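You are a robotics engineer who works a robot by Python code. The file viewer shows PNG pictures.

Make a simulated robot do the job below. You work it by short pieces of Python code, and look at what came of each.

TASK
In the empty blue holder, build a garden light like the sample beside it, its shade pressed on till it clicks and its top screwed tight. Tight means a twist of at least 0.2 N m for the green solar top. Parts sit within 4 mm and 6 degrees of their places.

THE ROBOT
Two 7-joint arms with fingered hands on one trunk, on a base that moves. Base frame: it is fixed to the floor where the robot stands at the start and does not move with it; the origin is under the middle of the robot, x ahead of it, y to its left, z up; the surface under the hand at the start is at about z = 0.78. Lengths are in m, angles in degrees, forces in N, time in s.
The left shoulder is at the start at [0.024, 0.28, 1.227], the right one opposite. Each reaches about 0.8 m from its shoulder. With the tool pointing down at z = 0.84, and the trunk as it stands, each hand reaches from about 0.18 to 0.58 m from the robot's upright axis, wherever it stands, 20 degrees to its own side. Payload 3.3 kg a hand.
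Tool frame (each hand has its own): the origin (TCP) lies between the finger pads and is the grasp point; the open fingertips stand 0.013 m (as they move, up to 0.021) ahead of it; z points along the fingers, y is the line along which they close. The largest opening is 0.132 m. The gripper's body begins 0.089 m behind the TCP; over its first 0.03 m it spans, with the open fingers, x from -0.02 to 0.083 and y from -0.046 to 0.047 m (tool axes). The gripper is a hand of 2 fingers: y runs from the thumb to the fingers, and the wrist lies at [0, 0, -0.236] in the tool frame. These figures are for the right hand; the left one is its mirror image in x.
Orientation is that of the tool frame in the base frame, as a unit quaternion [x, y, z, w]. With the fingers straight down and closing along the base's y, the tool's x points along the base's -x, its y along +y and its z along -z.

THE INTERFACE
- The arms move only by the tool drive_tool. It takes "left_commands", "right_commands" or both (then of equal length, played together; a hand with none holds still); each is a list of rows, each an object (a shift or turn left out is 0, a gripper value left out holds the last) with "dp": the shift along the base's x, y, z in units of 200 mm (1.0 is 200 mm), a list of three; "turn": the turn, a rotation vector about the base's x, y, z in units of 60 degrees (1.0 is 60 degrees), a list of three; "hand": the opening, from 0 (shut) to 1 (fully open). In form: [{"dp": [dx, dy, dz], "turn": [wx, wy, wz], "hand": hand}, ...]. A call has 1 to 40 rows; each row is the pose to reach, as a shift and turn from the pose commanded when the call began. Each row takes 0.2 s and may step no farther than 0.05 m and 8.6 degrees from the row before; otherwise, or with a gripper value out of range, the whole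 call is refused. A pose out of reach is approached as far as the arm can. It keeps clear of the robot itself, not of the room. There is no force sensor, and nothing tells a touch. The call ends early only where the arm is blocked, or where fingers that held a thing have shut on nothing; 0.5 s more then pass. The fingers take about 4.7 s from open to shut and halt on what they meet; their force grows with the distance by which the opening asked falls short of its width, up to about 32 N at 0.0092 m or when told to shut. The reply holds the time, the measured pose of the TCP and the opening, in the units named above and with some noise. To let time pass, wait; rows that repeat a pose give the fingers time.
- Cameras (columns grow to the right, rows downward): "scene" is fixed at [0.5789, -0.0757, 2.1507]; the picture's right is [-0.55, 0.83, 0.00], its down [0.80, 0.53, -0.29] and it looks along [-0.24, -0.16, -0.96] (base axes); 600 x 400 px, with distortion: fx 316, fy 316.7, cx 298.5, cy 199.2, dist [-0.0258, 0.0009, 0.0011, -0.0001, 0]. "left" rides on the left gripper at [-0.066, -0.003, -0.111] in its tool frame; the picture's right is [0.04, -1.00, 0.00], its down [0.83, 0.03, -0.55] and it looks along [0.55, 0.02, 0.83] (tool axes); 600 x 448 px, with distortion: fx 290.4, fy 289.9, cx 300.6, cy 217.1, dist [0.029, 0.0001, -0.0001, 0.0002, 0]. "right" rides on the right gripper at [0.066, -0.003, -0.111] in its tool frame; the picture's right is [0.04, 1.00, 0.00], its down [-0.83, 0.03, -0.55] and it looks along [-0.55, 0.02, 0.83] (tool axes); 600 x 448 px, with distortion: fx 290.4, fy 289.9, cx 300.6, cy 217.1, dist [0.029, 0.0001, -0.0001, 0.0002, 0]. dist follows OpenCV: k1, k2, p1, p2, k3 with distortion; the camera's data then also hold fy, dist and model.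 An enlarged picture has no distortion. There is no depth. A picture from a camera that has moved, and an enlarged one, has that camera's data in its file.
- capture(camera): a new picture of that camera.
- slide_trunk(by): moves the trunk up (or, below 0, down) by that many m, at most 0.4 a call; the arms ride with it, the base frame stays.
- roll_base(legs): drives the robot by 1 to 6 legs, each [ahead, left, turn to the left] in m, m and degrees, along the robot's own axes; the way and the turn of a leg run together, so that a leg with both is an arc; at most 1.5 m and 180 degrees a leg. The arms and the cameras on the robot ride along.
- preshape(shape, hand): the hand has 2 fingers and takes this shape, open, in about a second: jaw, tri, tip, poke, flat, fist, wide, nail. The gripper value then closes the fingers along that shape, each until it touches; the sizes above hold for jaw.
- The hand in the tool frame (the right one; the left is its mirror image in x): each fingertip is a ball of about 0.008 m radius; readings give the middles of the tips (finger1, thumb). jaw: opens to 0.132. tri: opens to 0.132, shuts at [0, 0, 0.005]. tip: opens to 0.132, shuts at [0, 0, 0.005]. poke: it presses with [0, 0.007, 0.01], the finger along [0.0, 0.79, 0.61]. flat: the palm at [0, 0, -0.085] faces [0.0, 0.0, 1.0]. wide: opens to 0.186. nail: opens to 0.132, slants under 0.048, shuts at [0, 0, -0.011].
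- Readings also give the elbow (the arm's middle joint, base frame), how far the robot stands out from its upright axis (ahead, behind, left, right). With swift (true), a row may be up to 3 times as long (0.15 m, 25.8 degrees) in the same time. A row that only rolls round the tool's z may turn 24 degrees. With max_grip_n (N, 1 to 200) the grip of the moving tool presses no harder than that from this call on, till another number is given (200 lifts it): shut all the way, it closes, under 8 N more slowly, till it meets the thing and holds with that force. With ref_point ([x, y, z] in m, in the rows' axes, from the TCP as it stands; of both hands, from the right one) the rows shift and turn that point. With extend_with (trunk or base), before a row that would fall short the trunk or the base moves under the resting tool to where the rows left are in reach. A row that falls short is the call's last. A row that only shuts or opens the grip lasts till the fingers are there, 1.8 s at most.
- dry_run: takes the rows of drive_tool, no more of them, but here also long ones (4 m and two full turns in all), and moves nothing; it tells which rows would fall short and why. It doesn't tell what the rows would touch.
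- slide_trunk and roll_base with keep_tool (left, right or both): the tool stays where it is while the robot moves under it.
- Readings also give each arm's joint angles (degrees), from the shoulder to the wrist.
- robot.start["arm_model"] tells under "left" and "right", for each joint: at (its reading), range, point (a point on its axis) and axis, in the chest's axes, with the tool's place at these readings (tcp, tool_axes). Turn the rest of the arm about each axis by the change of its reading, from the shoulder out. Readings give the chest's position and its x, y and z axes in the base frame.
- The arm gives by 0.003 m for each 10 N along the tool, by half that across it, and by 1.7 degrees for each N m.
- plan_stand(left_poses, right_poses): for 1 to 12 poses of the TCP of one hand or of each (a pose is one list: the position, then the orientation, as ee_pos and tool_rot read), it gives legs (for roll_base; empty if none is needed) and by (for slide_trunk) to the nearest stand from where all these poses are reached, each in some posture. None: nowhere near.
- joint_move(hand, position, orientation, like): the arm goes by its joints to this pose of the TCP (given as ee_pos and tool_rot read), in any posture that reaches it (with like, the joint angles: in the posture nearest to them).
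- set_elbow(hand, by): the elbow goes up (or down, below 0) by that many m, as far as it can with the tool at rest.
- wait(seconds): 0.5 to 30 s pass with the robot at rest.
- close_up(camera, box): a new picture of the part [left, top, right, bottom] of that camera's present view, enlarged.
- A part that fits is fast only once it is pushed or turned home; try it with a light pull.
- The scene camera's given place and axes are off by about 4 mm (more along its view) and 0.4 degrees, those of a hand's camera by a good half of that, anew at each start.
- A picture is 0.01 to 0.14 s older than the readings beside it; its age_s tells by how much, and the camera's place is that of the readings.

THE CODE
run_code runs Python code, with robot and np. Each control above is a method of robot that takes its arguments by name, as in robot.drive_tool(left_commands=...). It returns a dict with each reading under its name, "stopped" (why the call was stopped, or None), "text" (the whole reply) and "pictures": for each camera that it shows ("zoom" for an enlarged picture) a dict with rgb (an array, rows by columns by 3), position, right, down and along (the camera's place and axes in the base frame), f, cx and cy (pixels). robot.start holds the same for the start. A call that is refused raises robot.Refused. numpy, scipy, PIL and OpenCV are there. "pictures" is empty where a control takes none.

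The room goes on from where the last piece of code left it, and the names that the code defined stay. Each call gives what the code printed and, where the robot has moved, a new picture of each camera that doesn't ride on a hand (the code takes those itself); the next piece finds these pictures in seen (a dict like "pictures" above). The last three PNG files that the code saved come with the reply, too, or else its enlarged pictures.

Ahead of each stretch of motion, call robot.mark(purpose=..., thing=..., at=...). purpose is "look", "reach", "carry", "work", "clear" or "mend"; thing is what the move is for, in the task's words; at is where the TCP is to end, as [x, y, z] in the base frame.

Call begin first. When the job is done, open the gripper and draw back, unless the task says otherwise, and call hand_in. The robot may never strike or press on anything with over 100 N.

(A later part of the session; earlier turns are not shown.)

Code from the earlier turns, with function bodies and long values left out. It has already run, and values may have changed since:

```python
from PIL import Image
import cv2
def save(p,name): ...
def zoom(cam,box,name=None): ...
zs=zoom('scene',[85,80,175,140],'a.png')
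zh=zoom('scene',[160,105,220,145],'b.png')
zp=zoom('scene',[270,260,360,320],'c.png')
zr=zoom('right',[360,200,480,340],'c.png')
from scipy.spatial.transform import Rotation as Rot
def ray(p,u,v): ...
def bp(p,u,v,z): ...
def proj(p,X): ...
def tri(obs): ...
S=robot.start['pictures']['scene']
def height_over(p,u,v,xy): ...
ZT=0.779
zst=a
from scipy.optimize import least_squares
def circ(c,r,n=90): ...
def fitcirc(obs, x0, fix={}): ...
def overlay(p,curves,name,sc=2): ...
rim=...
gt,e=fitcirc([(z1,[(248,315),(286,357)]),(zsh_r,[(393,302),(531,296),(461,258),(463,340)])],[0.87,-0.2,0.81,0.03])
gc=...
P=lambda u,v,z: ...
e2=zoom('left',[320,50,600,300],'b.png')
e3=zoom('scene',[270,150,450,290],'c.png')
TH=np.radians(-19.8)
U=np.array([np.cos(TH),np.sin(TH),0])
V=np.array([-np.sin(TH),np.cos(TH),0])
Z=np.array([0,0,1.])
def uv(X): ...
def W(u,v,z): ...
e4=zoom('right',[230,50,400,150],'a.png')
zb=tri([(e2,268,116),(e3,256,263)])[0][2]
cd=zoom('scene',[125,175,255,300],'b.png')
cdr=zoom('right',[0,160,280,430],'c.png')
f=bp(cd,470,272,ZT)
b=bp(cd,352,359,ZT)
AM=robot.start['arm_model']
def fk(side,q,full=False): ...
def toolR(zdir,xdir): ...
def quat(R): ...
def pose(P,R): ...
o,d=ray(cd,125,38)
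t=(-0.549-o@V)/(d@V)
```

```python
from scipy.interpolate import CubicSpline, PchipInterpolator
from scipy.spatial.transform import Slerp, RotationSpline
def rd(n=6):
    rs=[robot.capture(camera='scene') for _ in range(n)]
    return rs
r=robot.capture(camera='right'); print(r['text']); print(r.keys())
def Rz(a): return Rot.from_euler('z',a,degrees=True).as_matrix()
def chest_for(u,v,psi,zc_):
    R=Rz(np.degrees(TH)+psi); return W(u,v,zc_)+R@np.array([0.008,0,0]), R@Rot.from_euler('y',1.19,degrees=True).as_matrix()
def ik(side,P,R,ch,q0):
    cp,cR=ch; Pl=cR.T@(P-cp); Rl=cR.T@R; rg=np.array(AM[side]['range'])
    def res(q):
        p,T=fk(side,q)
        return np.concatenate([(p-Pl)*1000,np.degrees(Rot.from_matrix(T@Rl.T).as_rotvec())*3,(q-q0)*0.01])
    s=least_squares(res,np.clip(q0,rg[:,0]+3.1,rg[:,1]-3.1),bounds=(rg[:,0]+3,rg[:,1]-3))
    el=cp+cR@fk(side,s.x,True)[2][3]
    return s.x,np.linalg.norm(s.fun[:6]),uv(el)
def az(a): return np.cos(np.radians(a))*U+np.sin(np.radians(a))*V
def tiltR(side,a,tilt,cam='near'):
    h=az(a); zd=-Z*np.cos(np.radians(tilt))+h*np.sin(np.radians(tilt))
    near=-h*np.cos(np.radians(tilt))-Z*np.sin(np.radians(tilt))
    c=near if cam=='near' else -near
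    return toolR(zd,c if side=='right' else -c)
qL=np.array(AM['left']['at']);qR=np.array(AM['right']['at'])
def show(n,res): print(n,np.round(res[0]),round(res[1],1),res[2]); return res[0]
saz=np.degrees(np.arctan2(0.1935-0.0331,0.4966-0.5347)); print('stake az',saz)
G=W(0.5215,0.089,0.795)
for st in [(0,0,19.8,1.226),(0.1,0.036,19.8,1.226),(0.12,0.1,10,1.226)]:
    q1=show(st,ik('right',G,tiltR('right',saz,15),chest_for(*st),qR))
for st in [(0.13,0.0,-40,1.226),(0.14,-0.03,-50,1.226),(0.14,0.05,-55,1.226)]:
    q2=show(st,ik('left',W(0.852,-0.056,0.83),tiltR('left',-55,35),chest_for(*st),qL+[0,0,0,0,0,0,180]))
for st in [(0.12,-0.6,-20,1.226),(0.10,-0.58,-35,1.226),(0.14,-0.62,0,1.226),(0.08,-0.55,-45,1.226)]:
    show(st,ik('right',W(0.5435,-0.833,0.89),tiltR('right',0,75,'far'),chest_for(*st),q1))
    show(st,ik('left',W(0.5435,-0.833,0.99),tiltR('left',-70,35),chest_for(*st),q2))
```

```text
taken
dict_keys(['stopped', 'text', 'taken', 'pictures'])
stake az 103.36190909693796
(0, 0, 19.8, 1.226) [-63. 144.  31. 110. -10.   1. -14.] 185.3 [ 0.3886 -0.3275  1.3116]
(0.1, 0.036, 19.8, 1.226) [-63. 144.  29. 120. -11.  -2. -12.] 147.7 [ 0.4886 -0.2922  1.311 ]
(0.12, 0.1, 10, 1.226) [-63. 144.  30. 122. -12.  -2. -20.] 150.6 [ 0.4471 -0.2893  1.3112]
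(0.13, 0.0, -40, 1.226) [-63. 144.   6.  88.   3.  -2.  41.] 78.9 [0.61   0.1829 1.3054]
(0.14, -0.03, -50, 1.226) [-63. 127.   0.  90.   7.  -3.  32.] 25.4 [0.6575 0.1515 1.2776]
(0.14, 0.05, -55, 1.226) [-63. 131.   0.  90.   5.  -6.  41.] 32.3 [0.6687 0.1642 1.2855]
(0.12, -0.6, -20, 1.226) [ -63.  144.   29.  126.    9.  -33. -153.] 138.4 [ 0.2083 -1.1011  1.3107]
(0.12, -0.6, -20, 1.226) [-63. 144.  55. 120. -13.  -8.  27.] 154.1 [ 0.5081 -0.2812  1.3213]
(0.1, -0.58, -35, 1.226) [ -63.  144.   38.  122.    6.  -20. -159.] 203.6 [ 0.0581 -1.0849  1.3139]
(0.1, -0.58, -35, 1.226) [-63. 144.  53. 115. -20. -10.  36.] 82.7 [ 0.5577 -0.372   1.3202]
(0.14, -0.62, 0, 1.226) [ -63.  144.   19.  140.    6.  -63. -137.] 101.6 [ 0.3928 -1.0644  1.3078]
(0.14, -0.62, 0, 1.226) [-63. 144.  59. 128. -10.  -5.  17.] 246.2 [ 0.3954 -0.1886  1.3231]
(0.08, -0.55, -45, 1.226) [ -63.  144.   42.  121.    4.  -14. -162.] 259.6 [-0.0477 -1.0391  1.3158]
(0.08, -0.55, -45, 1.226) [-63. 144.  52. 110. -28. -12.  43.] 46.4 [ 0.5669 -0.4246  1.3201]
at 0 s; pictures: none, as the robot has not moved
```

```python
print(fk('right',qR+[10,0,0,0,0,0,0],True)[2][3], fk('right',qR,True)[2])
rng=np.random.default_rng(0)
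def ikm(side,P,R,ch,q0,n=12):
    rg=np.array(AM[side]['range']); out=[]
    for i in range(n):
        q=rng.uniform(rg[:,0]+10,rg[:,1]-10)
        r=ik(side,P,R,ch,q)
        if r[1]<1: out.append(r)
    out.sort(key=lambda r:np.linalg.norm(r[0]-q0)); return out
for r in ikm('right',G,tiltR('right',saz,15),chest_for(0.1,0.036,19.8,1.226),qR,20): show('',r)
cur={s:(np.array(robot.start[s+'_ee_pos']),Rot.from_quat(robot.start[s+'_tool_rot']).as_matrix()) for s in ['left','right']}
def row(c,P,R,h=None):
    d={'dp':((np.array(P)-c[0])/0.2).tolist(),'turn':(np.degrees(Rot.from_matrix(R@c[1].T).as_rotvec())/60).tolist()}
    if h is not None: d['hand']=float(h)
    return d
r=robot.dry_run(right_commands=[row(cur['right'],G-[0.1,0,0],tiltR('right',saz,15))]); print(r)
r=robot.dry_run(right_commands=[row(cur['right'],G,tiltR('right',saz,15))]); print(r['text'])
```

```text
[ 0.0679 -0.4467  0.236 ] [array([ 0.0165, -0.2145,  0.0008]), array([ 0.0165, -0.2805,  0.0008]), array([ 0.037, -0.335,  0.066]), array([ 0.108 , -0.4467,  0.2235]), array([ 0.2208, -0.2887,  0.1754]), array([ 0.2691, -0.2965,  0.1242]), array([ 0.2703, -0.2965,  0.0693])]
 [ 60.  14. -66.  70. -79. -24. -40.] 0.0 [ 0.4715 -0.1754  1.0872]
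 [ 58.  13. -63.  69. -81. -27. -41.] 0.0 [ 0.4681 -0.1741  1.0815]
 [ 58.  13. -63.  69. -81. -27. -41.] 0.0 [ 0.4681 -0.174   1.0816]
 [ 64.  15. -76.  72. -75. -18. -36.] 0.0 [ 0.4802 -0.1779  1.1034]
 [ 65.  15. -78.  72. -73. -17. -35.] 0.0 [ 0.482  -0.1781  1.1073]
 [ 74.  16. -95.  76. -63.  -7. -27.] 0.0 [ 0.4943 -0.176   1.1405]
 [  98.    3. -144.   84.  -22.   12.    2.] 0.0 [ 0.4933 -0.1213  1.2389]
 [  32.  -12.  -29.   70.   79. -107.  141.] 0.0 [ 0.3484 -0.0924  0.9975]
 [  21.  -17.   -6.   85.    3. -102. -165.] 0.0 [ 0.3015 -0.0965  0.9745]
{'stopped': None, 'text': 'right hand would fall short: row 1 (row 1: joint 1, 2 at its end (1 is at the shoulder); short by 0.198 m and 42.0 degrees; another posture of the arm reaches the last pose; with extend_with the robot looks for a place from which the rows are in reach)\nright fingertips at the last pose, as now bent (base frame): [[0.346, -0.084, 0.791], [0.494, -0.1, 0.792]]', 'right hand would fall short': 'row 1 (row 1: joint 1, 2 at its end (1 is at the shoulder); short by 0.198 m and 42.0 degrees; another posture of the arm reaches the last pose; with extend_with the robot looks for a place from which the rows are in reach)', 'right fingertips at the last pose, as now bent (base frame)': [[0.346, -0.084, 0.791], [0.494, -0.1, 0.792]], 'pictures': {}}
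right hand would fall short: row 1 (row 1: joint 1, 2 at its end (1 is at the shoulder); short by 0.252 m and 48.0 degrees; another posture of the arm reaches the last pose; with extend_with the robot looks for a place from which the rows are in reach)
right fingertips at the last pose, as now bent (base frame): [[0.446, -0.084, 0.791], [0.594, -0.1, 0.792]]
at 0 s; pictures: scene
```

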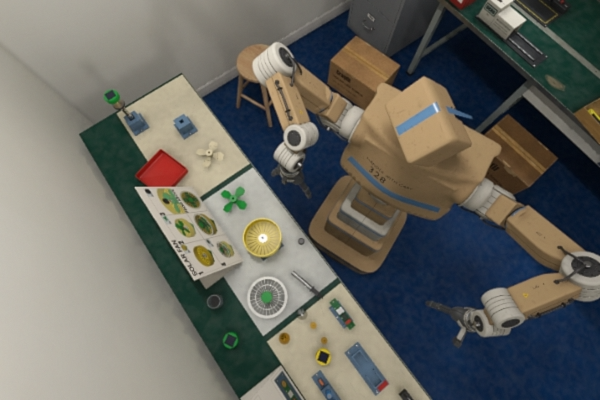

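```python
def _rod(a,t):
    K=np.array([[0,-a[2],a[1]],[a[2],0,-a[0]],[-a[1],a[0],0]]); return np.eye(3)+np.sin(t)*K+(1-np.cos(t))*K@K
MD={s:dict(a=np.array(AM[s]['axis'])/np.linalg.norm(AM[s]['axis'],axis=1)[:,None],p=np.array(AM[s]['point']),at=np.array(AM[s]['at']),rg=np.array(AM[s]['range']),tcp=np.array(AM[s]['tcp']),T=np.array(AM[s]['tool_axes']).T) for s in AM if s in('left','right')}
def fkj(side,q):
    m=MD[side];R=np.eye(3);t=np.zeros(3);pts=np.zeros((7,3));ax=np.zeros((7,3))
    for i in range(7):
        pts[i]=R@m['p'][i]+t; ax[i]=R@m['a'][i]
        Ri=_rod(m['a'][i],np.radians(q[i]-m['at'][i])); t=t+R@(m['p'][i]-Ri@m['p'][i]); R=R@Ri
    P=R@m['tcp']+t
    return P,R@m['T'],pts,np.vstack([np.cross(ax,P-pts).T,ax.T*0.2])
def ik(side,P,R,ch,q0,it=60,mg=3,cen=0.03):
    cp,cR=ch; Pl=cR.T@(P-cp); Rl=cR.T@R; rg=MD[side]['rg']; lo=rg[:,0]+mg;hi=rg[:,1]-mg; q=np.clip(np.array(q0,float),lo,hi)
    for k in range(it):
        p,T,pts,J=fkj(side,q)
        e=np.concatenate([Pl-p,Rot.from_matrix(Rl@T.T).as_rotvec()*0.2]); en=np.linalg.norm(e)
        if en<2e-4 and k>3: break
        e=e*min(1,0.05/max(en,1e-9)); w=np.ones(7)
        g=-(np.maximum(0,q-(hi-15))-np.maximum(0,(lo+15)-q))*0.1
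        for _ in range(3):
            Jw=J*w; Ji=Jw.T@np.linalg.inv(Jw@Jw.T+1e-4*np.eye(6)); dq=np.degrees(Ji@e)+((np.eye(7)-Ji@Jw)@(g*w) if k<it-15 else 0)
            bad=((q+dq>hi)&(q>=hi-1e-6))|((q+dq<lo)&(q<=lo+1e-6))
            if not (bad&(w>0)).any(): break
            w[bad]=0
        q=np.clip(q+dq,lo,hi)
    return q,en*1000,uv(cp+cR@pts[3])
ch=(np.array([0.008,0,1.226]),np.eye(3)); sh=ch[0]+[0.0165,-0.28,0]
Rv=toolR(-Z,[0,-1,0])
for a in [-30,0,30,60]:
    print('azimuth inward',a)
    for dz in [0.15,0.1,0.05,0,-0.05,-0.1,-0.15]:
        s=''
        for d in [0.25,0.3,0.35,0.4,0.43,0.46,0.48,0.5,0.52]:
            P=sh+[d*np.cos(np.radians(a)),d*np.sin(np.radians(a)),dz-0.236]
            r=ik('right',P,Rv,ch,qR); s+='%4d%s'%(r[1],'*' if r[0][1]<90 else ' ')
        print('%5.2f'%dz,s)
```

```text
azimuth inward -30
 0.15    0    0    0    0    5   15   23   31   39 
 0.10    0    0    0    0    0    0    8   17   26 
 0.05    0    0    0    0    0    0    0    7   17 
 0.00    0    0    0    0    0    0    0    0   10 
-0.05    0    0    0    0    0    0    0    2   13 
-0.10    0    0    0    0    0    0    7   17   28 
-0.15    0    0    0    0   10   23   33   44   54 
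azimuth inward 0
 0.15    0    0   16   33   44   55   63   71   80 
 0.10    0    0    5   22   33   45   53   62   71 
 0.05    0    0    0   14   25   39   51   63   76 
 0.00    0    0    0   13   26   40   49   59   69 
-0.05    0    0    3   21   34   48   57   67   77 
-0.10    0    7   19   37   49   63   72   83   93 
-0.15   24   31   43   60   73   86   95  106  116 
azimuth inward 30
 0.15   35   54   75   97  113  130  142  155  169 
 0.10   35   52   73   99  117  136  149  163  177 
 0.05  183   62   85  113  131  119  164  178  151 
 0.00   42   56   74   96  110  125  136  147  158 
-0.05   52   66   85  107  121  137  148  159  171 
-0.10   67   82  101  124  138  154  165  177  188 
-0.15   90  105  124  147  161  177  188  199  211 
azimuth inward 60
 0.15  121  138  169  203  225  247  263  278  294 
 0.10  144  155  182  215  236  258  274  289  305 
 0.05  197  194  241  235  252  274  289  304  320 
 0.00  116  305  235  181  253  241  309  292  338 
-0.05  127  144  174  195  212  231  244  258  271 
-0.10  141  160  184  212  230  249  262  276  289 
-0.15  161  181  206  234  252  271  284  297  311
at 0 s; pictures: none, as the robot has not moved
```

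```python
qN=np.array([90,40,-90,90,-50,20,0.])
for a in [-30,0,30,60]:
    print('azimuth inward',a)
    for dz in [0.1,0,-0.1,-0.15,-0.2,-0.25]:
        s=''
        for d in [0.25,0.3,0.35,0.4,0.43,0.46,0.48,0.5,0.52,0.54]:
            P=sh+[d*np.cos(np.radians(a)),d*np.sin(np.radians(a)),dz-0.236]
            r=ik('right',P,Rv,ch,qN); s+='%4d%s'%(r[1],'*' if r[0][1]>90 else ' ')
            if d==0.46: qq=np.round(r[0])
        print('%5.2f'%dz,s,qq)
for r in ikm('left',W(0.852,-0.056,0.83),tiltR('left',-55,35),chest_for(0.13,0.0,-45,1.226),qN,20): show('',r)
```

```text
azimuth inward -30
 0.10   16   23   24   18   16   17   19   23   28   35  [ 136.   44. -144.   69.  -81.   34.  -76.]
 0.00    0    0    0    0    0    0    0    0   16   37  [ 119.   48. -133.   66.  -79.   26.  -77.]
-0.10    0    0    0    0    0    0    0    0    2   31  [ 104.   50. -130.   66.  -66.   20.  -73.]
-0.15    0    0    0    0    0    0    0    0    3   29  [  95.   48. -130.   62.  -59.   19.  -72.]
-0.20    0    0    0    0    0    0    0    0   16   66  [  87.   45. -130.   55.  -52.   21.  -72.]
-0.25    0    0    0    0    0    0    0    9   90  163  [  77.   39. -131.   44.  -45.   25.  -71.]
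azimuth inward 0
 0.10    0    0    0    0    0    0    0   37   52   65  [ 125.   12. -134.   59.  -80.   47.  -52.]
 0.00    0    0    0    0    0    0    0    0    4   37  [ 112.   20. -123.   68.  -75.   29.  -44.]
-0.10    0    0    0    0    0    0    0    0    2   24  [ 100.   20. -123.   66.  -66.   20.  -43.]
-0.15    0    0    0    0    0    0    0    0    6   49  [  93.   19. -125.   61.  -61.   18.  -44.]
-0.20    0    0    0    0    0    0    0    0   39   84  [  86.   16. -127.   53.  -56.   18.  -45.]
-0.25    0    0    0    0    0    0    0   19   41  213  [  78.   10. -131.   41.  -51.   22.  -47.]
azimuth inward 30
 0.10    0    0    0    0    0    0    0    3   13   23  [ 125.  -12. -116.   59.  -80.   46.  -23.]
 0.00    0    0    0    0    0    0    0    0    9   19  [ 110.   -8. -111.   67.  -76.   28.  -15.]
-0.10    0    0    0    0    0    0    0    1   12   22  [  97.   -9. -114.   64.  -70.   17.  -15.]
-0.15    0    0    0    0    0    0    0    4   16   26  [  90.  -10. -117.   59.  -66.   14.  -18.]
-0.20    0    0    0    0    0    0    0   11   22   32  [  83.  -13. -122.   50.  -62.   13.  -21.]
-0.25    0    0    0    0    0    0    9   19   30   41  [  74.  -19. -128.   34.  -58.   17.  -27.]
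azimuth inward 60
 0.10    0    0    0    0   36   36   46   57  148  166  [122. -20. -83.  82. -81.  28.  18.]
 0.00    0    0    0   12   25   39   49   59   69   80  [103. -20. -86.  86. -81.  10.  18.]
-0.10    0    0    0   16   28   41   50   60   70   80  [ 82. -20. -91.  82. -81.  -8.  11.]
-0.15    0    0    0   16   28   40   50   59   70   81  [ 71. -20. -91.  76. -81. -18.   3.]
-0.20    0    0    0   14   26   39   49  188   72  180  [ 58. -20. -85.  67. -81. -34. -10.]
-0.25    0    0    0   11   24  103   53  129  111  129  [ 38. -20. -64.  52. -80. -61. -35.]
 [ 66.  57. -84.  66. -35.  -4.  -6.] 0.0 [0.6242 0.226  1.1511]
 [  79.   56. -110.   68.  -25.    1.    6.] 0.1 [0.6318 0.2163 1.1794]
 [  89.   53. -130.   70.  -15.    4.   16.] 0.1 [0.6359 0.202  1.2009]
 [ 53.  55. -59.  64. -44. -10. -17.] 0.0 [0.6148 0.228  1.1231]
 [ 41.  48. -28.  61. -54. -22. -33.] 0.0 [0.5982 0.2191 1.0848]
 [  44.   -1.   52.   69.   18.  -78. -167.] 0.0 [0.5066 0.0423 1.0255]
 [ 59.  -2.  67.  61.  53. -65. 148.] 0.0 [0.5363 0.0126 1.0822]
 [ 85.   7. 121.  60.  55. -25.  99.] 0.0 [0.5887 0.0242 1.1836]
 [ 51.  -2.  57.  65.  40. -73. 168.] 0.0 [0.5198 0.0241 1.0516]
 [ 94.  16. 144.  64.  45. -11.  81.] 0.1 [0.6085 0.0533 1.217 ]
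 [ 94.  16. 144.  64.  45. -11.  81.] 0.2 [0.6088 0.054  1.2177]
at 0 s; pictures: none, as the robot has not moved
```

```python
chA=chest_for(0.113,0.041,19.8,1.226)
RG=tiltR('right',saz,15)
G=W(0.5215,0.089,0.795)
PG=G-RG[:,2]*0.13
r=ik('right',PG,RG,chA,[80,25,-95,80,-60,0,-27]); qa=show('',r)
def jpath(side,q0,q1,ch):
    for s in np.linspace(0,1,9):
        p,T,pts,J=fkj(side,q0+(q1-q0)*s); print(round(s,2),uv(ch[0]+ch[1]@p),'z',uv(ch[1]@T[:,2]),'elbow',uv(ch[0]+ch[1]@pts[3]))
jpath('right',qR,qa,chA)
r=ik('right',PG,RG,chA,[110,25,-130,80,-40,0,-27]); qb=show('',r)
jpath('right',qR,qb,chA)
```

```text
[ 90.  26. -91.  98. -74.   2. -11.] 0.0 [ 0.5235 -0.2199  1.2215]
0.0 [ 0.477  -0.1431  1.1083] z [ 0.0021  0.0008 -1.    ] elbow [ 0.3778 -0.3384  1.4472]
0.12 [ 0.5242 -0.1889  1.1185] z [ 0.1025  0.2043 -0.9735] elbow [ 0.3466 -0.4118  1.4091]
0.25 [ 0.5512 -0.2197  1.0994] z [ 0.1616  0.3828 -0.9095] elbow [ 0.3316 -0.462   1.3461]
0.38 [ 0.5659 -0.2138  1.0581] z [ 0.1569  0.5333 -0.8312] elbow [ 0.3399 -0.4822  1.2728]
0.5 [ 0.5703 -0.1661  1.0126] z [ 0.0838  0.6421 -0.762 ] elbow [ 0.3715 -0.4705  1.207 ]
0.62 [ 0.5615 -0.0913  0.9772] z [-0.0385  0.6818 -0.7305] elbow [ 0.4188 -0.4302  1.164 ]
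0.75 [ 0.5404 -0.0159  0.9529] z [-0.157   0.6264 -0.7634] elbow [ 0.4688 -0.3686  1.1531]
0.88 [0.5215 0.0366 0.9335] z [-0.1895  0.4726 -0.8606] elbow [ 0.5075 -0.2953  1.1747]
1.0 [0.5293 0.0563 0.9206] z [-0.0598  0.2518 -0.9659] elbow [ 0.5235 -0.2199  1.2215]
 [ 108.   22. -120.  102.  -49.   12.   -2.] 0.1 [ 0.5154 -0.2064  1.2947]
0.0 [ 0.477  -0.1431  1.1083] z [ 0.0021  0.0008 -1.    ] elbow [ 0.3778 -0.3384  1.4472]
0.12 [ 0.5185 -0.1857  1.1164] z [ 0.0794  0.2433 -0.9666] elbow [ 0.3413 -0.4164  1.4074]
0.25 [ 0.5417 -0.2026  1.0963] z [ 0.123   0.4732 -0.8723] elbow [ 0.3258 -0.4675  1.339 ]
0.38 [ 0.554  -0.1753  1.0602] z [ 0.0995  0.6596 -0.7449] elbow [ 0.3399 -0.4838  1.2623]
0.5 [ 0.5529 -0.1066  1.0267] z [-0.0016  0.7738 -0.6334] elbow [ 0.381  -0.4645  1.2005]
0.62 [ 0.5323 -0.0212  1.0023] z [-0.1517  0.7902 -0.5938] elbow [ 0.4361 -0.4159  1.1713]
0.75 [0.5002 0.0473 0.9773] z [-0.2754  0.6961 -0.663 ] elbow [ 0.4871 -0.349   1.182 ]
0.88 [0.4869 0.0745 0.9438] z [-0.2696  0.5037 -0.8207] elbow [ 0.5172 -0.2758  1.2277]
1.0 [0.5292 0.0562 0.9207] z [-0.0599  0.2517 -0.9659] elbow [ 0.5154 -0.2064  1.2947]
at 0 s; pictures: none, as the robot has not moved
```

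```python
LAST=robot.start
def upd(r,quiet=False):
    global LAST; LAST=r
    if r['stopped']: print('STOPPED',r['stopped'])
    if not quiet:
        for s in ['left','right']:
            print(s,uv(r[s+'_ee_pos']),'w',r[s+'_gripper_width'],'q',r[s+'_joint angles'])
        print('base',uv(r['robot x, y, heading'][:2])[:2],round(r['robot x, y, heading'][2]-np.degrees(TH),2),'chest z',r['chest position'][2],'t',r['time_s'])
    return r
def meas(s,r=None):
    r=r or LAST; return np.array(r[s+'_ee_pos']),Rot.from_quat(r[s+'_tool_rot']).as_matrix()
def chest(): return np.array(LAST['chest position']),np.array(LAST['chest axes']).T
robot.mark(purpose='reach',thing='stake of the garden light',at=G.tolist())
r=upd(robot.roll_base(legs=[[0.12,0,0]]))
if not r['stopped']:
    r=upd(robot.joint_move(hand='right',position=PG.tolist(),orientation=quat(RG),like=[98,25,-104,100,-63,6,-8]))
    print(r['text'])
    cur['right']=(PG,RG); cur['left']=meas('left')
    c1=robot.capture(camera='right')['pictures']['right']; save(c1,'a.png')
```

```text
left [0.3277 0.5177 1.0542] w 0.132 q [-34.6, 136.1, 38.2, 108.9, -69.9, 31.2, -126.7]
right [ 0.4757 -0.1443  1.1088] w 0.1318 q [-17.3, 141.3, 43.6, 131.1, -61.6, 42.5, 80.9]
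base [0.1127 0.0409] 19.6 chest z 1.2265 t 1.6
Traceback (most recent call last):
  File "code18", line 16, in <module>
    r=upd(robot.joint_move(hand='right',position=PG.tolist(),orientation=quat(RG),like=[98,25,-104,100,-63,6,-8]))
          ~~~~~~~~~~~~~~~~^^^^^^^^^^^^^^^^^^^^^^^^^^^^^^^^^^^^^^^^^^^^^^^^^^^^^^^^^^^^^^^^^^^^^^^^^^^^^^^^^^^^^^^
Refused: it found no way there; nothing moved
at 2 s; pictures: scene
```

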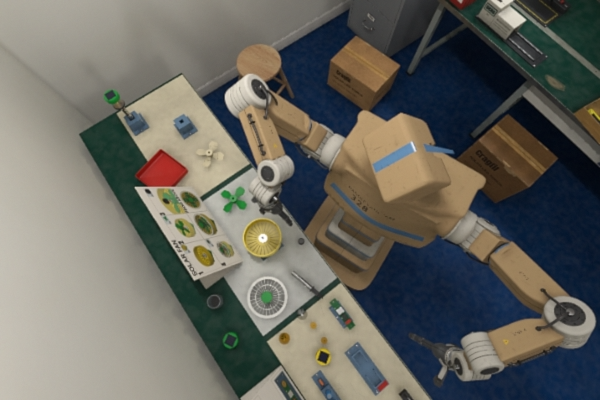

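```python
c0=robot.capture(camera='right')['pictures']['right']; save(c0,'b.png')
cur['left']=meas('left'); cur['right']=meas('right')
for d,seed in [(0.13,[85,25,-90,80,-70,0,-12]),(0.18,[98,25,-104,100,-63,6,-8])]:
    PG=G-RG[:,2]*d
    q=ik('right',PG,RG,chest(),seed)[0]; print(d,q)
    try:
        r=upd(robot.joint_move(hand='right',position=PG.tolist(),orientation=quat(RG),like=q.tolist()))
        cur['right']=(PG,RG); print(r['text'])
        c1=robot.capture(camera='right')['pictures']['right']; save(c1,'a.png')
        break
    except robot.Refused as e: print('refused',e)
```

```text
0.13 [ 89.1696  25.9473 -89.6231  97.2918 -75.1503   1.6033 -12.4119]
refused it found no way there; nothing moved
0.18 [ 104.4007   28.0786 -101.4308  102.4577  -67.3831   12.6736   -6.806 ]
refused it found no way there; nothing moved
at 2 s; pictures: scene, b.png
```

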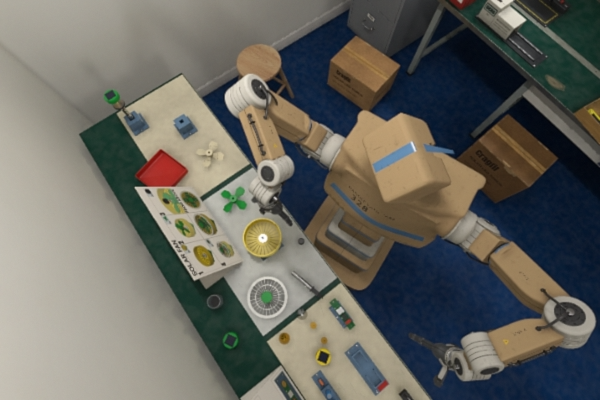

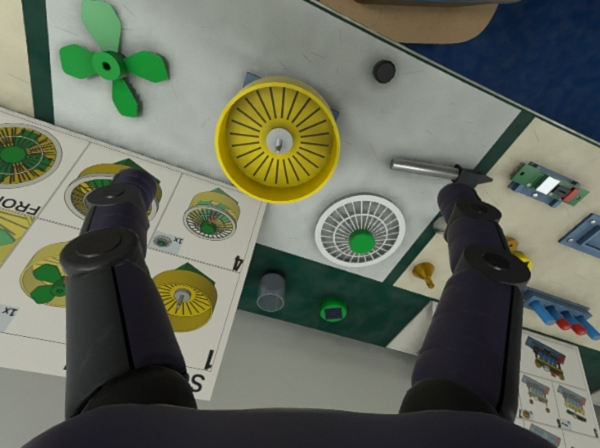

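```python
def dry(side,poses):
    r=robot.dry_run(**{side+'_commands':[row(cur[side],P,R) for P,R in poses]}); return r['text'].split('\n')[0]
for d in [0,0.13,0.2,0.3]:
    print(d,dry('right',[(G-RG[:,2]*d,RG)]))
print(dry('right',[(cur['right'][0],toolR(-Z,[0,-1,0]))]))
print(robot.plan_stand(right_poses=[pose(G,RG),pose(G-RG[:,2]*0.13,RG)])['text'])
print(robot.joint_move.__doc__)
print(LAST['text'])
```

```text
0 right hand would fall short: row 1 (row 1: joint 1, 2 at its end (1 is at the shoulder); short by 0.194 m and 42.0 degrees; another posture of the arm reaches the last pose; with extend_with the robot looks for a place from which the rows are in reach)
0.13 right hand would fall short: row 1 (row 1: joint 1, 2 at its end (1 is at the shoulder); short by 0.085 m and 25.0 degrees; another posture of the arm reaches the last pose; with extend_with the robot looks for a place from which the rows are in reach)
0.2 right hand would fall short: row 1 (row 1: joint 1, 2 at its end (1 is at the shoulder); short by 0.04 m and 14.0 degrees; another posture of the arm reaches the last pose; with extend_with the robot looks for a place from which the rows are in reach)
0.3 right hand would fall short: row 1 (row 1: joint 1, 2, 5 at its end (1 is at the shoulder); short by 0.008 m and 3.0 degrees; another posture of the arm reaches the last pose; with extend_with the robot looks for a place from which the rows are in reach)
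every row is in reach
legs: []
by: 0.0
None
time_s: 1.6
left_ee_pos: [0.4837, 0.3761, 1.0542]
left_tool_rot: [0.002, 1.0, 0.0, 0.001]
left_gripper_width: 0.132
left_shape: jaw
left_fingertips: [[-0.0005, 0.0743, 0.004], [-0.0001, -0.0748, 0.005]]
left_joint angles: [-34.6, 136.1, 38.2, 108.9, -69.9, 31.2, -126.7]
left_elbow: [0.2909, 0.4696, 1.3964]
right_ee_pos: [0.3987, -0.2969, 1.1088]
right_tool_rot: [0.002, 1.0, 0.0, 0.001]
right_gripper_width: 0.1318
right_shape: jaw
right_fingertips: [[-0.0005, 0.0735, 0.0053], [0.0001, -0.0735, 0.0048]]
right_joint angles: [-17.3, 141.3, 43.6, 131.1, -61.6, 42.5, 80.9]
right_elbow: [0.2394, -0.4462, 1.4478]
trunk travel left (down, up): [-0.509, 0.252]
robot x, y, heading: [0.1199, 0.0003, -0.2]
stands out: [0.453, 0.297, 0.546, 0.52]
chest position: [0.1262, 0.0004, 1.2265]
chest axes: [[0.9998, -0.0032, -0.0194], [0.0032, 1.0, -0.0002], [0.0194, 0.0002, 0.9998]]
at 2 s; pictures: scene
```

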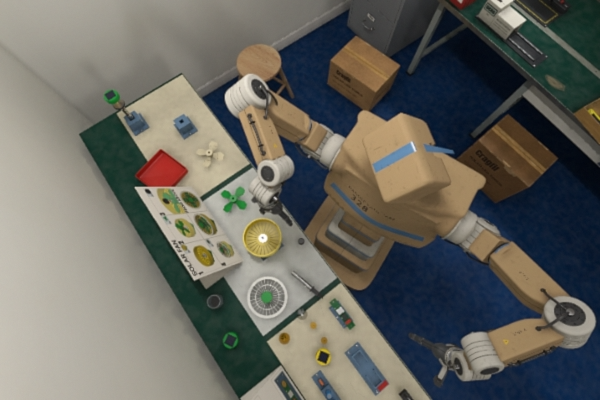

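```python
def try_jm(side,cands):
    for P,R,seed in cands:
        q,e,el=ik(side,P,R,chest(),seed)
        if e>1: continue
        try:
            r=upd(robot.joint_move(hand=side,position=P.tolist(),orientation=quat(R),like=q.tolist()))
            print('accepted',uv(P),np.round(q)); cur[side]=(P,R); return r
        except robot.Refused as ex: print('refused',uv(P),np.round(q),ex)
cands=[(G-RG[:,2]*d,RG,seed) for d in [0.13,0.18,0.24] for seed in [[110,22,-120,100,-50,12,-2],[120,15,-138,100,-30,20,10]]]
r=try_jm('right',cands)
if r: c1=robot.capture(camera='right')['pictures']['right']; save(c1,'a.png')
```

```text
refused [0.5293 0.0563 0.9206] [ 108.   22. -120.  102.  -49.   12.   -3.] it found no way there; nothing moved
refused [0.5293 0.0563 0.9206] [ 118.   15. -138.  103.  -30.   16.    5.] it found no way there; nothing moved
refused [0.5323 0.0437 0.9689] [ 115.   25. -118.  105.  -52.   18.   -2.] it found no way there; nothing moved
refused [0.5323 0.0437 0.9689] [ 126.   18. -137.  106.  -32.   22.    5.] it found no way there; nothing moved
refused [0.5359 0.0286 1.0268] [ 123.   28. -116.  106.  -57.   26.   -2.] it found no way there; nothing moved
refused [0.5359 0.0286 1.0268] [ 134.   21. -136.  108.  -35.   30.    5.] it found no way there; nothing moved
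at 2 s; pictures: scene
```

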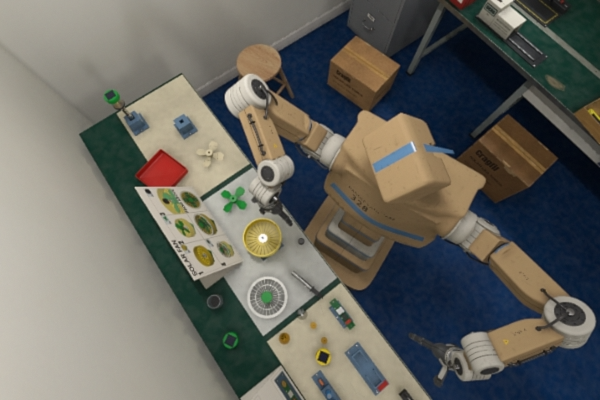

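```python
PG=G-RG[:,2]*0.18
try:
    r=upd(robot.joint_move(hand='right',position=PG.tolist(),orientation=quat(RG)))
    cur['right']=(PG,RG); print(r['text'])
    c1=robot.capture(camera='right')['pictures']['right']; save(c1,'a.png')
except robot.Refused as e: print('refused',e)
```

```text
refused it found no way there; nothing moved
at 2 s; pictures: scene
```

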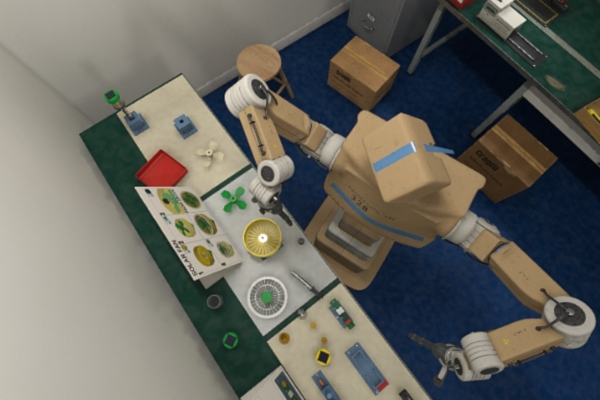

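```python
def fkw(side,q,ch=None):
    ch=ch or chest(); p,T,pts,J=fkj(side,np.array(q,float)); return ch[0]+ch[1]@p, Rot.from_matrix(ch[1]@T).as_matrix()
q0=np.array(LAST['right_joint angles']); q1=np.array([100,29,-95,102,-72,10,-9.])
cands=[]
for s in [0.9,0.8,0.7,0.6,0.5,0.4,0.3]:
    q=q0+(q1-q0)*s; P,R=fkw('right',q); cands.append((P,R,q))
r=try_jm('right',cands)
```

```text
refused [0.518  0.0394 0.9765] [ 89.  40. -82. 105. -70.  13.   0.] it found no way there; nothing moved
left [0.329  0.5187 1.0515] w 0.132 q [-34.7, 136.2, 38.2, 108.8, -69.8, 31.2, -126.7]
right [0.5257 0.0107 0.9903] w 0.1318 q [76.8, 52.1, -67.3, 109.1, -69.5, 16.7, 10.0]
base [0.1123 0.0408] 19.6 chest z 1.2266 t 5.1
accepted [0.5252 0.0111 0.9902] [ 77.  52. -68. 108. -70.  17.   9.]
at 5 s; pictures: scene
```

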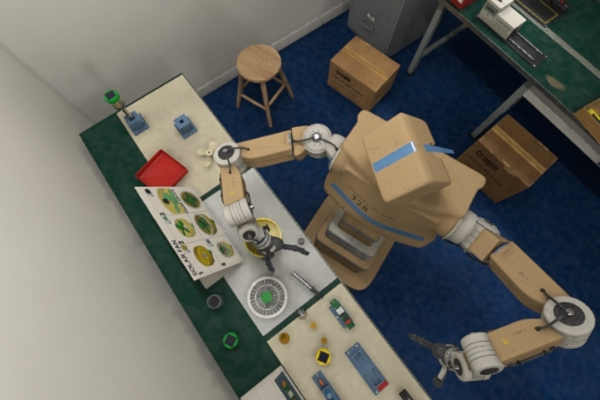

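```python
def cap(cam,box=None,n=5,name=None):
    ps=[]
    for i in range(n):
        ps.append(robot.capture(camera=cam)['pictures'][cam] if box is None else robot.close_up(camera=cam,box=[int(round(b)) for b in box])['pictures']['zoom'])
    p=dict(ps[-1]); p['rgb']=np.mean([q['rgb'] for q in ps],0).round().astype(np.uint8)
    for k in ['position','right','down','along']: p[k]=np.mean([q[k] for q in ps],0)
    p['sd']=np.std([q['position'] for q in ps],0)
    if name: save(p,name)
    return p
def capat(cam,X,w,n=5,name=None):
    p=robot.capture(camera=cam)['pictures'][cam]; u,v=proj(p,X)[0]; H,Wd=p['rgb'].shape[:2]; h=w*H/Wd
    u=np.clip(u,w/2,Wd-w/2); v=np.clip(v,h/2,H-h/2)
    return cap(cam,[u-w/2,v-h/2,u+w/2,v+h/2],n,name)
c1=cap('right',name='a.png'); print(c1['sd'])
s1=capat('right',W(0.516,0.11,0.79),220,name='b.png')
print(dry('right',[(G-RG[:,2]*0.06,RG),(G,RG)]))
print(meas('right'),cur['right'])
```

```text
[0. 0. 0.]
every row is in reach
(array([ 0.4983, -0.168 ,  0.9903]), array([[-0.6485, -0.7611,  0.0149],
       [-0.5788,  0.5057,  0.6397],
       [-0.4944,  0.4062, -0.7684]])) (array([ 0.4979, -0.1675,  0.9902]), array([[-0.6449, -0.7641,  0.0149],
       [-0.5829,  0.5044,  0.6371],
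       [-0.4943,  0.4022, -0.7707]]))
at 5 s; pictures: scene, a.png, b.png
```

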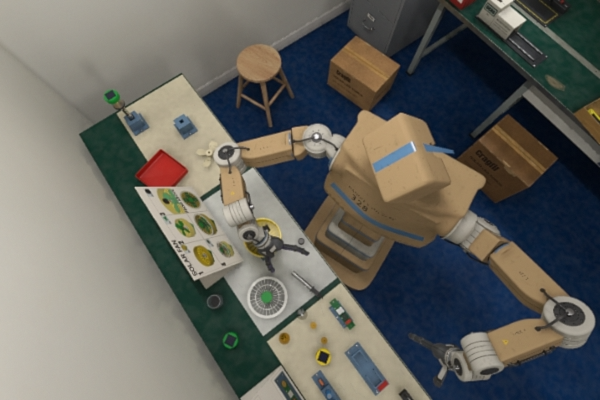

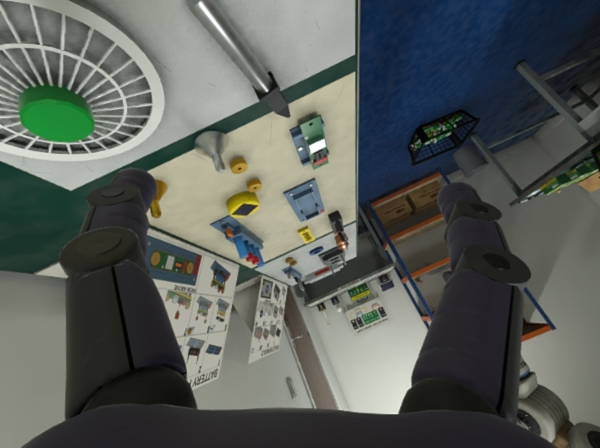

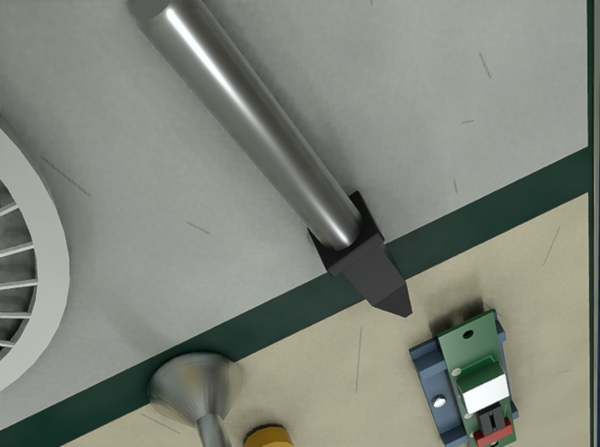

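```python
HAND={'left':1.0,'right':1.0}
def path(side,wps,n=None,v=0.15,w=30,lin=False):
    # wps: list of (P,R); corners are rounded; returns list of poses, one per 0.2 s
    Ps=np.array([cur[side][0]]+[np.array(p[0],float) for p in wps]); Rs=Rot.from_matrix([cur[side][1]]+[p[1] for p in wps])
    d=np.linalg.norm(np.diff(Ps,axis=0),axis=1)/v; a=np.degrees((Rs[1:]*Rs[:-1].inv()).magnitude())/w
    T=np.concatenate([[0],np.cumsum(np.maximum(np.maximum(d,a),1e-3))])
    if n is None: n=max(2,int(np.ceil(T[-1]/0.2*(1 if lin else 1.15))))
    s=np.linspace(0,1,n+1)[1:]
    if not lin: s=0.45*s+0.55*(3*s**2-2*s**3)
    t=np.clip(s*T[-1],0,T[-1])
    P=PchipInterpolator(T,Ps)(t)
    rv=PchipInterpolator(T,np.concatenate([[0],np.cumsum(np.maximum(a,1e-6))]))(t)
    A=np.concatenate([[0],np.cumsum(np.maximum(a,1e-6))])
    R=Slerp(A,Rs)(np.clip(rv,0,A[-1])).as_matrix()
    return list(zip(P,R))
def mkrows(side,ps,hand=None,hspan=(0,1)):
    rows=[];n=len(ps);prev=np.zeros(3)
    for i,(P,R) in enumerate(ps):
        h=None
        if hand is not None:
            f=np.clip(((i+1)/n-hspan[0])/max(hspan[1]-hspan[0],1e-6),0,1); h=HAND[side]+(hand/0.132-HAND[side])*f
            if f==0: h=None
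        rw=row(cur[side],P,R,h); t=np.array(rw['turn'])*60; m=np.linalg.norm(t)
        if m>1:
            alt=t/m*(m-360)
            if np.linalg.norm(alt-prev)<np.linalg.norm(t-prev): t=alt
        prev=t; rw['turn']=(t/60).tolist(); rows.append(rw)
    return rows
def err(side):
    P,R=meas(side); return uv(P-cur[side][0])*1000, uv(np.degrees(Rot.from_matrix(R@cur[side][1].T).as_rotvec()))
def run(plan,test=False,**kw):
    # plan: {side:(poses,hand,hspan)}
    args={s+'_commands':mkrows(s,*p) for s,p in plan.items()}
    t=robot.dry_run(**args)['text']
    if test or 'fall short' in t:
        print('DRY:',[l for l in t.split('\n') if 'fingertips' not in l],len(list(args.values())[0])); return None
    r=upd(robot.drive_tool(**args,**kw))
    for s,p in plan.items():
        cur[s]=p[0][-1] if not r['stopped'] else meas(s)
        if len(p)>1 and p[1] is not None: HAND[s]=p[1]/0.132
        print(s,'err mm/deg',*err(s),'tips',r[s+'_fingertips'])
    return r
def go(side,wps,hand=None,hspan=(0,1),n=None,v=0.15,w=30,lin=False,test=False,**kw):
    return run({side:(path(side,wps,n,v,w,lin),hand,hspan)},test,**kw)
robot.mark(purpose='reach',thing='stake of the garden light',at=G.tolist())
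r=go('right',[(G-RG[:,2]*0.055,RG)],hand=0.045,n=16)
c2=cap('right',n=2,name='a.png')
s2=capat('right',W(0.516,0.10,0.79),380,n=2,name='b.png')
```

```text
left [0.3274 0.5187 1.0527] w 0.132 q [-34.7, 136.1, 38.2, 109.0, -69.8, 31.1, -126.6]
right [0.5251 0.0758 0.8479] w 0.0436 q [78.5, 21.4, -89.9, 89.7, -71.1, -7.4, -18.1]
base [0.1123 0.0408] 19.6 chest z 1.2276 t 8.8
right err mm/deg [ 0.2616  0.688  -0.2259] [-0.4444 -0.0038 -0.0899] tips [[-0.0002, 0.027, 0.0052], [-0.0001, -0.0319, 0.0044]]
at 9 s; pictures: scene, a.png, b.png
```

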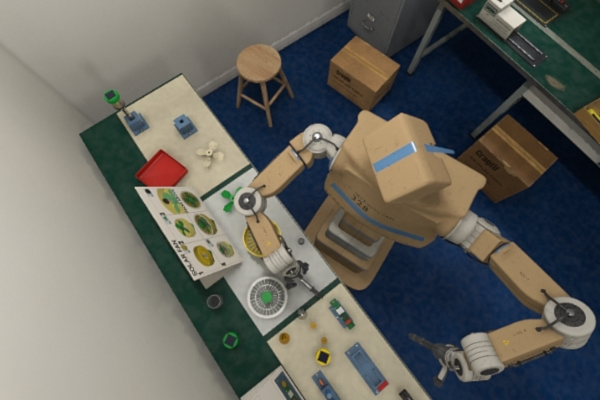

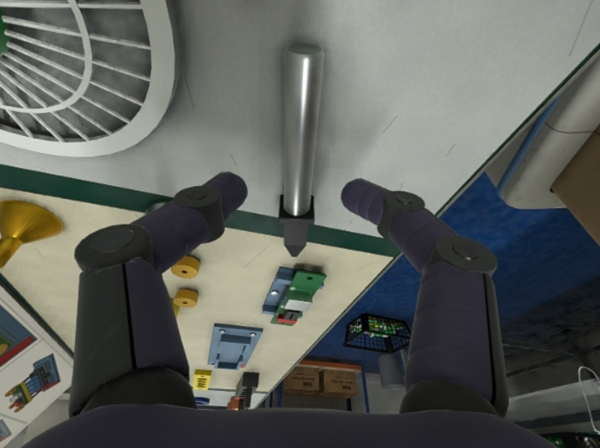

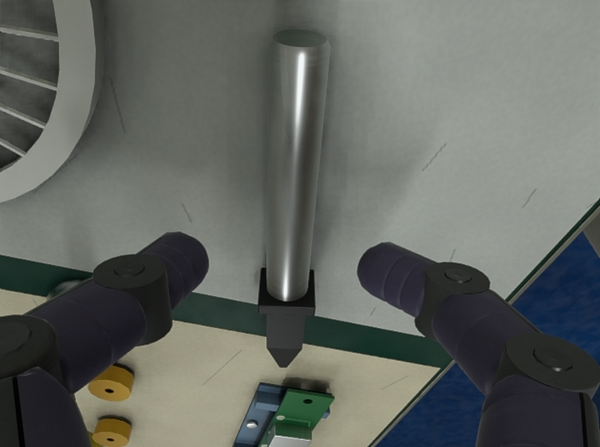

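```python
def ball(p,c,r):
    d=c-p['position']; D=np.linalg.norm(d); d/=D; a=np.cross(d,[1,0.3,0]);a/=np.linalg.norm(a);b=np.cross(d,a);t=np.linspace(0,2*np.pi,50)[:,None]
    return c+r*(np.cos(t)*a+np.sin(t)*b)
def tipsW(side,r=None):
    r=r or LAST; P,R=meas(side,r); return [P+R@np.array(t) for t in r[side+'_fingertips']]
def stake_model(C,a,yv):
    # C: centre of collar's face on the post side, a: toward tip
    a=a/np.linalg.norm(a); y=yv-a*(yv@a); y/=np.linalg.norm(y); x=np.cross(y,a); t=np.linspace(0,2*np.pi,40)[:,None]
    sq=lambda s,h:np.array([C+a*s+h*(i*x+j*y) for i,j in [(1,1),(1,-1),(-1,-1),(-1,1),(1,1)]])
    ci=lambda s,r:C+a*s+r*(np.cos(t)*x+np.sin(t)*y)
    return [ci(-0.104,0.009),ci(0,0.009),sq(0,0.013),sq(0.0045,0.013),sq(0.033,0.009),sq(0.061,0.002)]
pe=tri([(zst,141,86),(s2,301,38)]);print('post end',pe, tri([(zr,163,78),(s2,301,38)]), tri([(s1,146,2),(s2,301,38)]))
tp=tri([(zp,351,251),(s2,283.5,366)]);print('tip',tp,tri([(s1,408,315),(s2,283.5,366)]))
print('collar',tri([(zst,356,319),(s2,258.5,305)]),tri([(zst,404,258),(s2,315,308)]),tri([(s1,328,271),(s2,258.5,305)]),tri([(s1,379,230),(s2,315,308)]))
print('scratch',tri([(s1,187,222),(s2,182,204)]),tri([(zst,210,330),(s2,182,204)]),tri([(s1,209,234),(s2,191,222)]),tri([(zst,238,343),(s2,191,222)]))
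s2b=capat('right',W(0.505,0.155,0.79),200,n=2)
a=tp[0]-pe[0]; print(np.linalg.norm(a)); a/=np.linalg.norm(a)
overlay(s2,stake_model(pe[0]+a*0.104,a,np.cross(Z,a)),'a.png')
overlay(s2b,[ball(s2b,t,0.008) for t in tipsW('right')],'b.png')
```

```text
post end (array([ 0.5148, -0.1499,  0.7955]), [0.0001, 0.0001]) (array([ 0.5149, -0.1481,  0.7866]), [0.0011, 0.0011]) (array([ 0.5145, -0.1513,  0.8001]), [0.0002, 0.0002])
tip (array([0.5338, 0.0134, 0.7955]), [0.0008, 0.0008]) (array([0.5378, 0.0371, 0.7802]), [0.0011, 0.0011])
collar (array([ 0.5393, -0.048 ,  0.8049]), [0.0005, 0.0005]) (array([ 0.5144, -0.0452,  0.8056]), [0.0008, 0.0008]) (array([ 0.5451, -0.0222,  0.7834]), [0.0015, 0.0015]) (array([ 0.5159, -0.0276,  0.7911]), [0.0008, 0.0008])
scratch (array([ 0.5667, -0.0856,  0.783 ]), [0.0018, 0.0018]) (array([ 0.5681, -0.0865,  0.7815]), [0.0002, 0.0002]) (array([ 0.5706, -0.0652,  0.7691]), [0.002, 0.002]) (array([ 0.5666, -0.0764,  0.7808]), [0.0001, 0.0001])
0.16437267790565496
at 9 s; pictures: a.png, b.png
```

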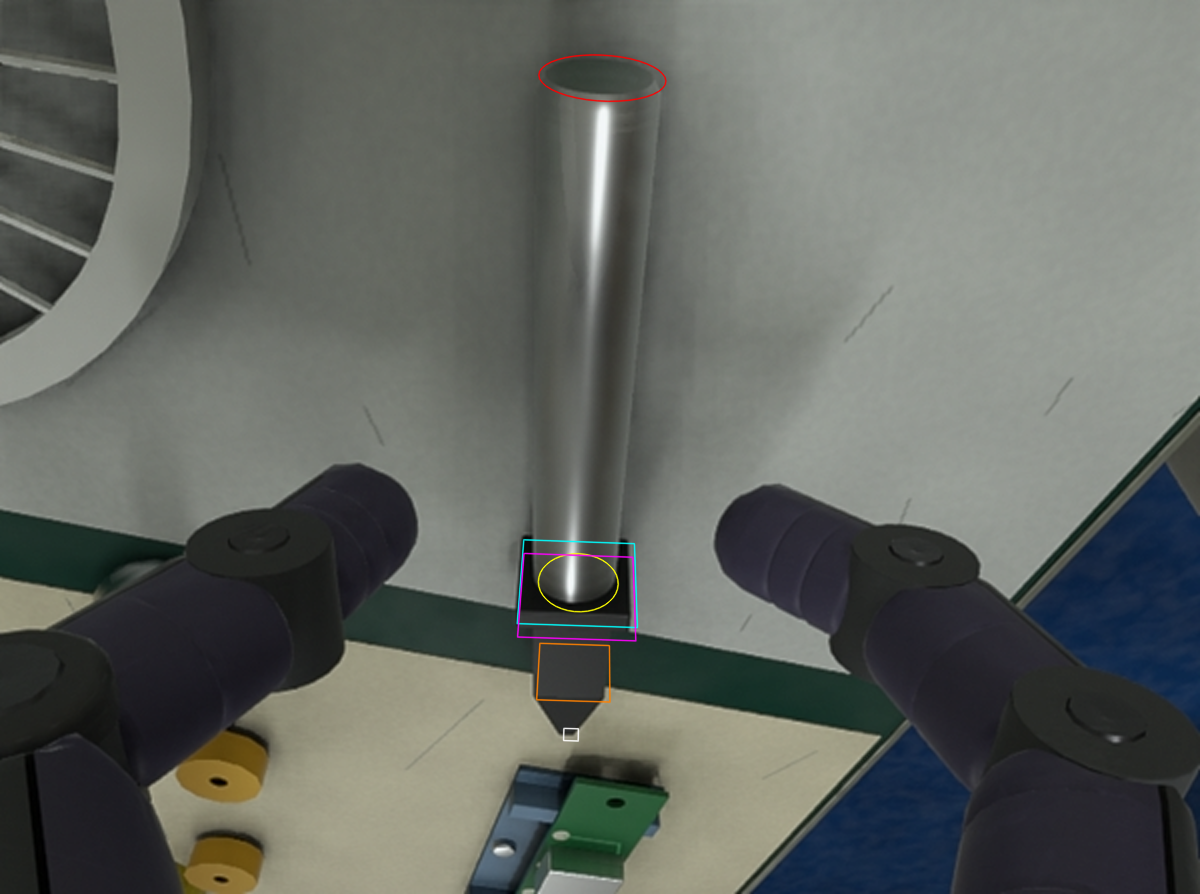

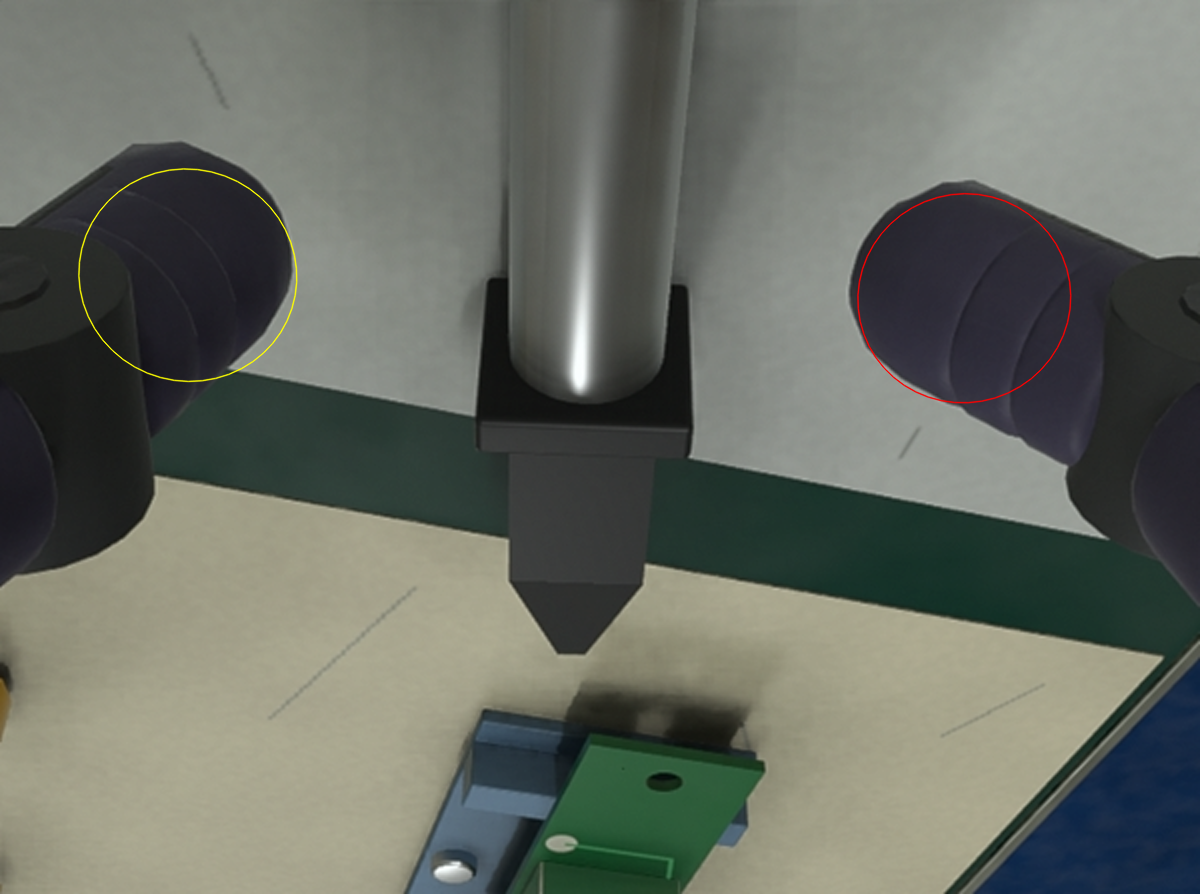

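```python
def adj(p,x):
    q=dict(p); R=Rot.from_rotvec(np.radians(x[3:6])).as_matrix()
    q['position']=np.array(p['position'])+np.array(x[:3])/1000
    for k in ['right','down','along']: q[k]=R@np.array(p[k])
    return q
pts=[(bp(zst,210,330,0.78),s2,182,204),(bp(zst,238,343,0.78),s2,191,222),
     (bp(zst,484,81,0.78),s2,445,143),(bp(zst,516,103,0.78),s2,423,170),
     (bp(zst,526,231,0.78),s2b,459,214),(bp(zst,540,249,0.78),s2b,450,228.5),
     (bp(zst,62,272,0.78),s2,110,80),(bp(zst,107,310,0.78),s2,125,132),
     (bp(zp,470,150,0.78),s2b,581.5,328.5)]
def res(x):
    o=[(proj(adj(p,x),X)[0]-[u,v])/1.0 for X,p,u,v in pts]
    return np.concatenate(o+[x[:3]/10,x[3:]/0.4])
s=least_squares(res,np.zeros(6)); print(s.x,np.round(s.fun,1))
A2=adj(s2,s.x);A2b=adj(s2b,s.x)
pe=tri([(zst,141,86),(A2,301,38)]);tp=tri([(zp,351,251),(A2b,285.5,326)]);print(pe,tp)
print(tri([(zst,356,319),(A2b,238.5,210)]),tri([(zst,404,258),(A2b,346.5,213.5)]))
print('post dia',np.linalg.norm(bp(A2,268,100,0.791)-bp(A2,325,104,0.791)),np.linalg.norm(bp(A2b,255,150,0.793)-bp(A2b,335,153,0.793)))
print('sq',np.linalg.norm(bp(A2b,255,290,0.803)-bp(A2b,322,292,0.803)))
print('G',G, 'ball centre',G+RG@[0,-0.0005,0.005])
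for z in [0.791]: print(bp(s2,297,102,z),bp(s2,293,200,z),bp(s2,289,280,z))
```

```text
[ 18.6745  40.3327  43.3249 -13.3635   9.6906  -3.9151] [ -6.2  -5.5  -4.8  -3.3  -7.6  70.   13.5  66.8  -2.1 -29.2   0.3 -21.8  -6.4  -4.1  -7.   -2.4  17.4 -19.3   1.9   4.    4.3 -33.4  24.2  -9.8]
(array([ 0.5174, -0.1463,  0.8744]), [0.0014, 0.0014]) (array([0.5356, 0.0134, 0.7924]), [0.0027, 0.0027])
(array([ 0.5404, -0.0484,  0.8204]), [0.0011, 0.0011]) (array([ 0.5164, -0.0456,  0.826 ]), [0.0018, 0.0018])
post dia 0.022492995217048166 0.02048714144969752
sq 0.018118675912844103
G [ 0.5208 -0.0929  0.795 ] ball centre [ 0.5215 -0.0917  0.7902]
[ 0.5173 -0.1297  0.791 ] [ 0.5214 -0.092   0.791 ] [ 0.5266 -0.0487  0.791 ]
at 9 s; pictures: none, as the robot has not moved
```

```python
for X,p,u,v in pts: print(proj(p,X)[0],u,v)
def ortho(p,c,z,half=0.1,n=800):
    g=np.linspace(-half,half,n); X,Y=np.meshgrid(c[0]+g,c[1]-g)
    q=proj(p,np.stack([X.ravel(),Y.ravel(),np.full(n*n,z)],1)).astype(np.float32)
    return cv2.remap(p['rgb'],q[:,0].reshape(n,n),q[:,1].reshape(n,n),cv2.INTER_CUBIC)
o1=ortho(zp,[0.52,-0.07],0.78,0.12,600);o2=ortho(s2,[0.52,-0.07],0.78,0.12,600)
Image.fromarray(np.hstack([o1,o2])).save('a.png')
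```

```text
[181.7388 201.5932] 182 204
[191.6254 221.0157] 191 222
[462.1276 247.3929] 445 143
[456.2847 268.3598] 423 170
[468.544  213.2131] 459 214
[458.3618 230.2583] 450 228.5
[106.4906  73.0685] 110 80
[121.7551 129.3691] 125 132
[592.9115 329.7578] 581.5 328.5
at 9 s; pictures: a.png
```

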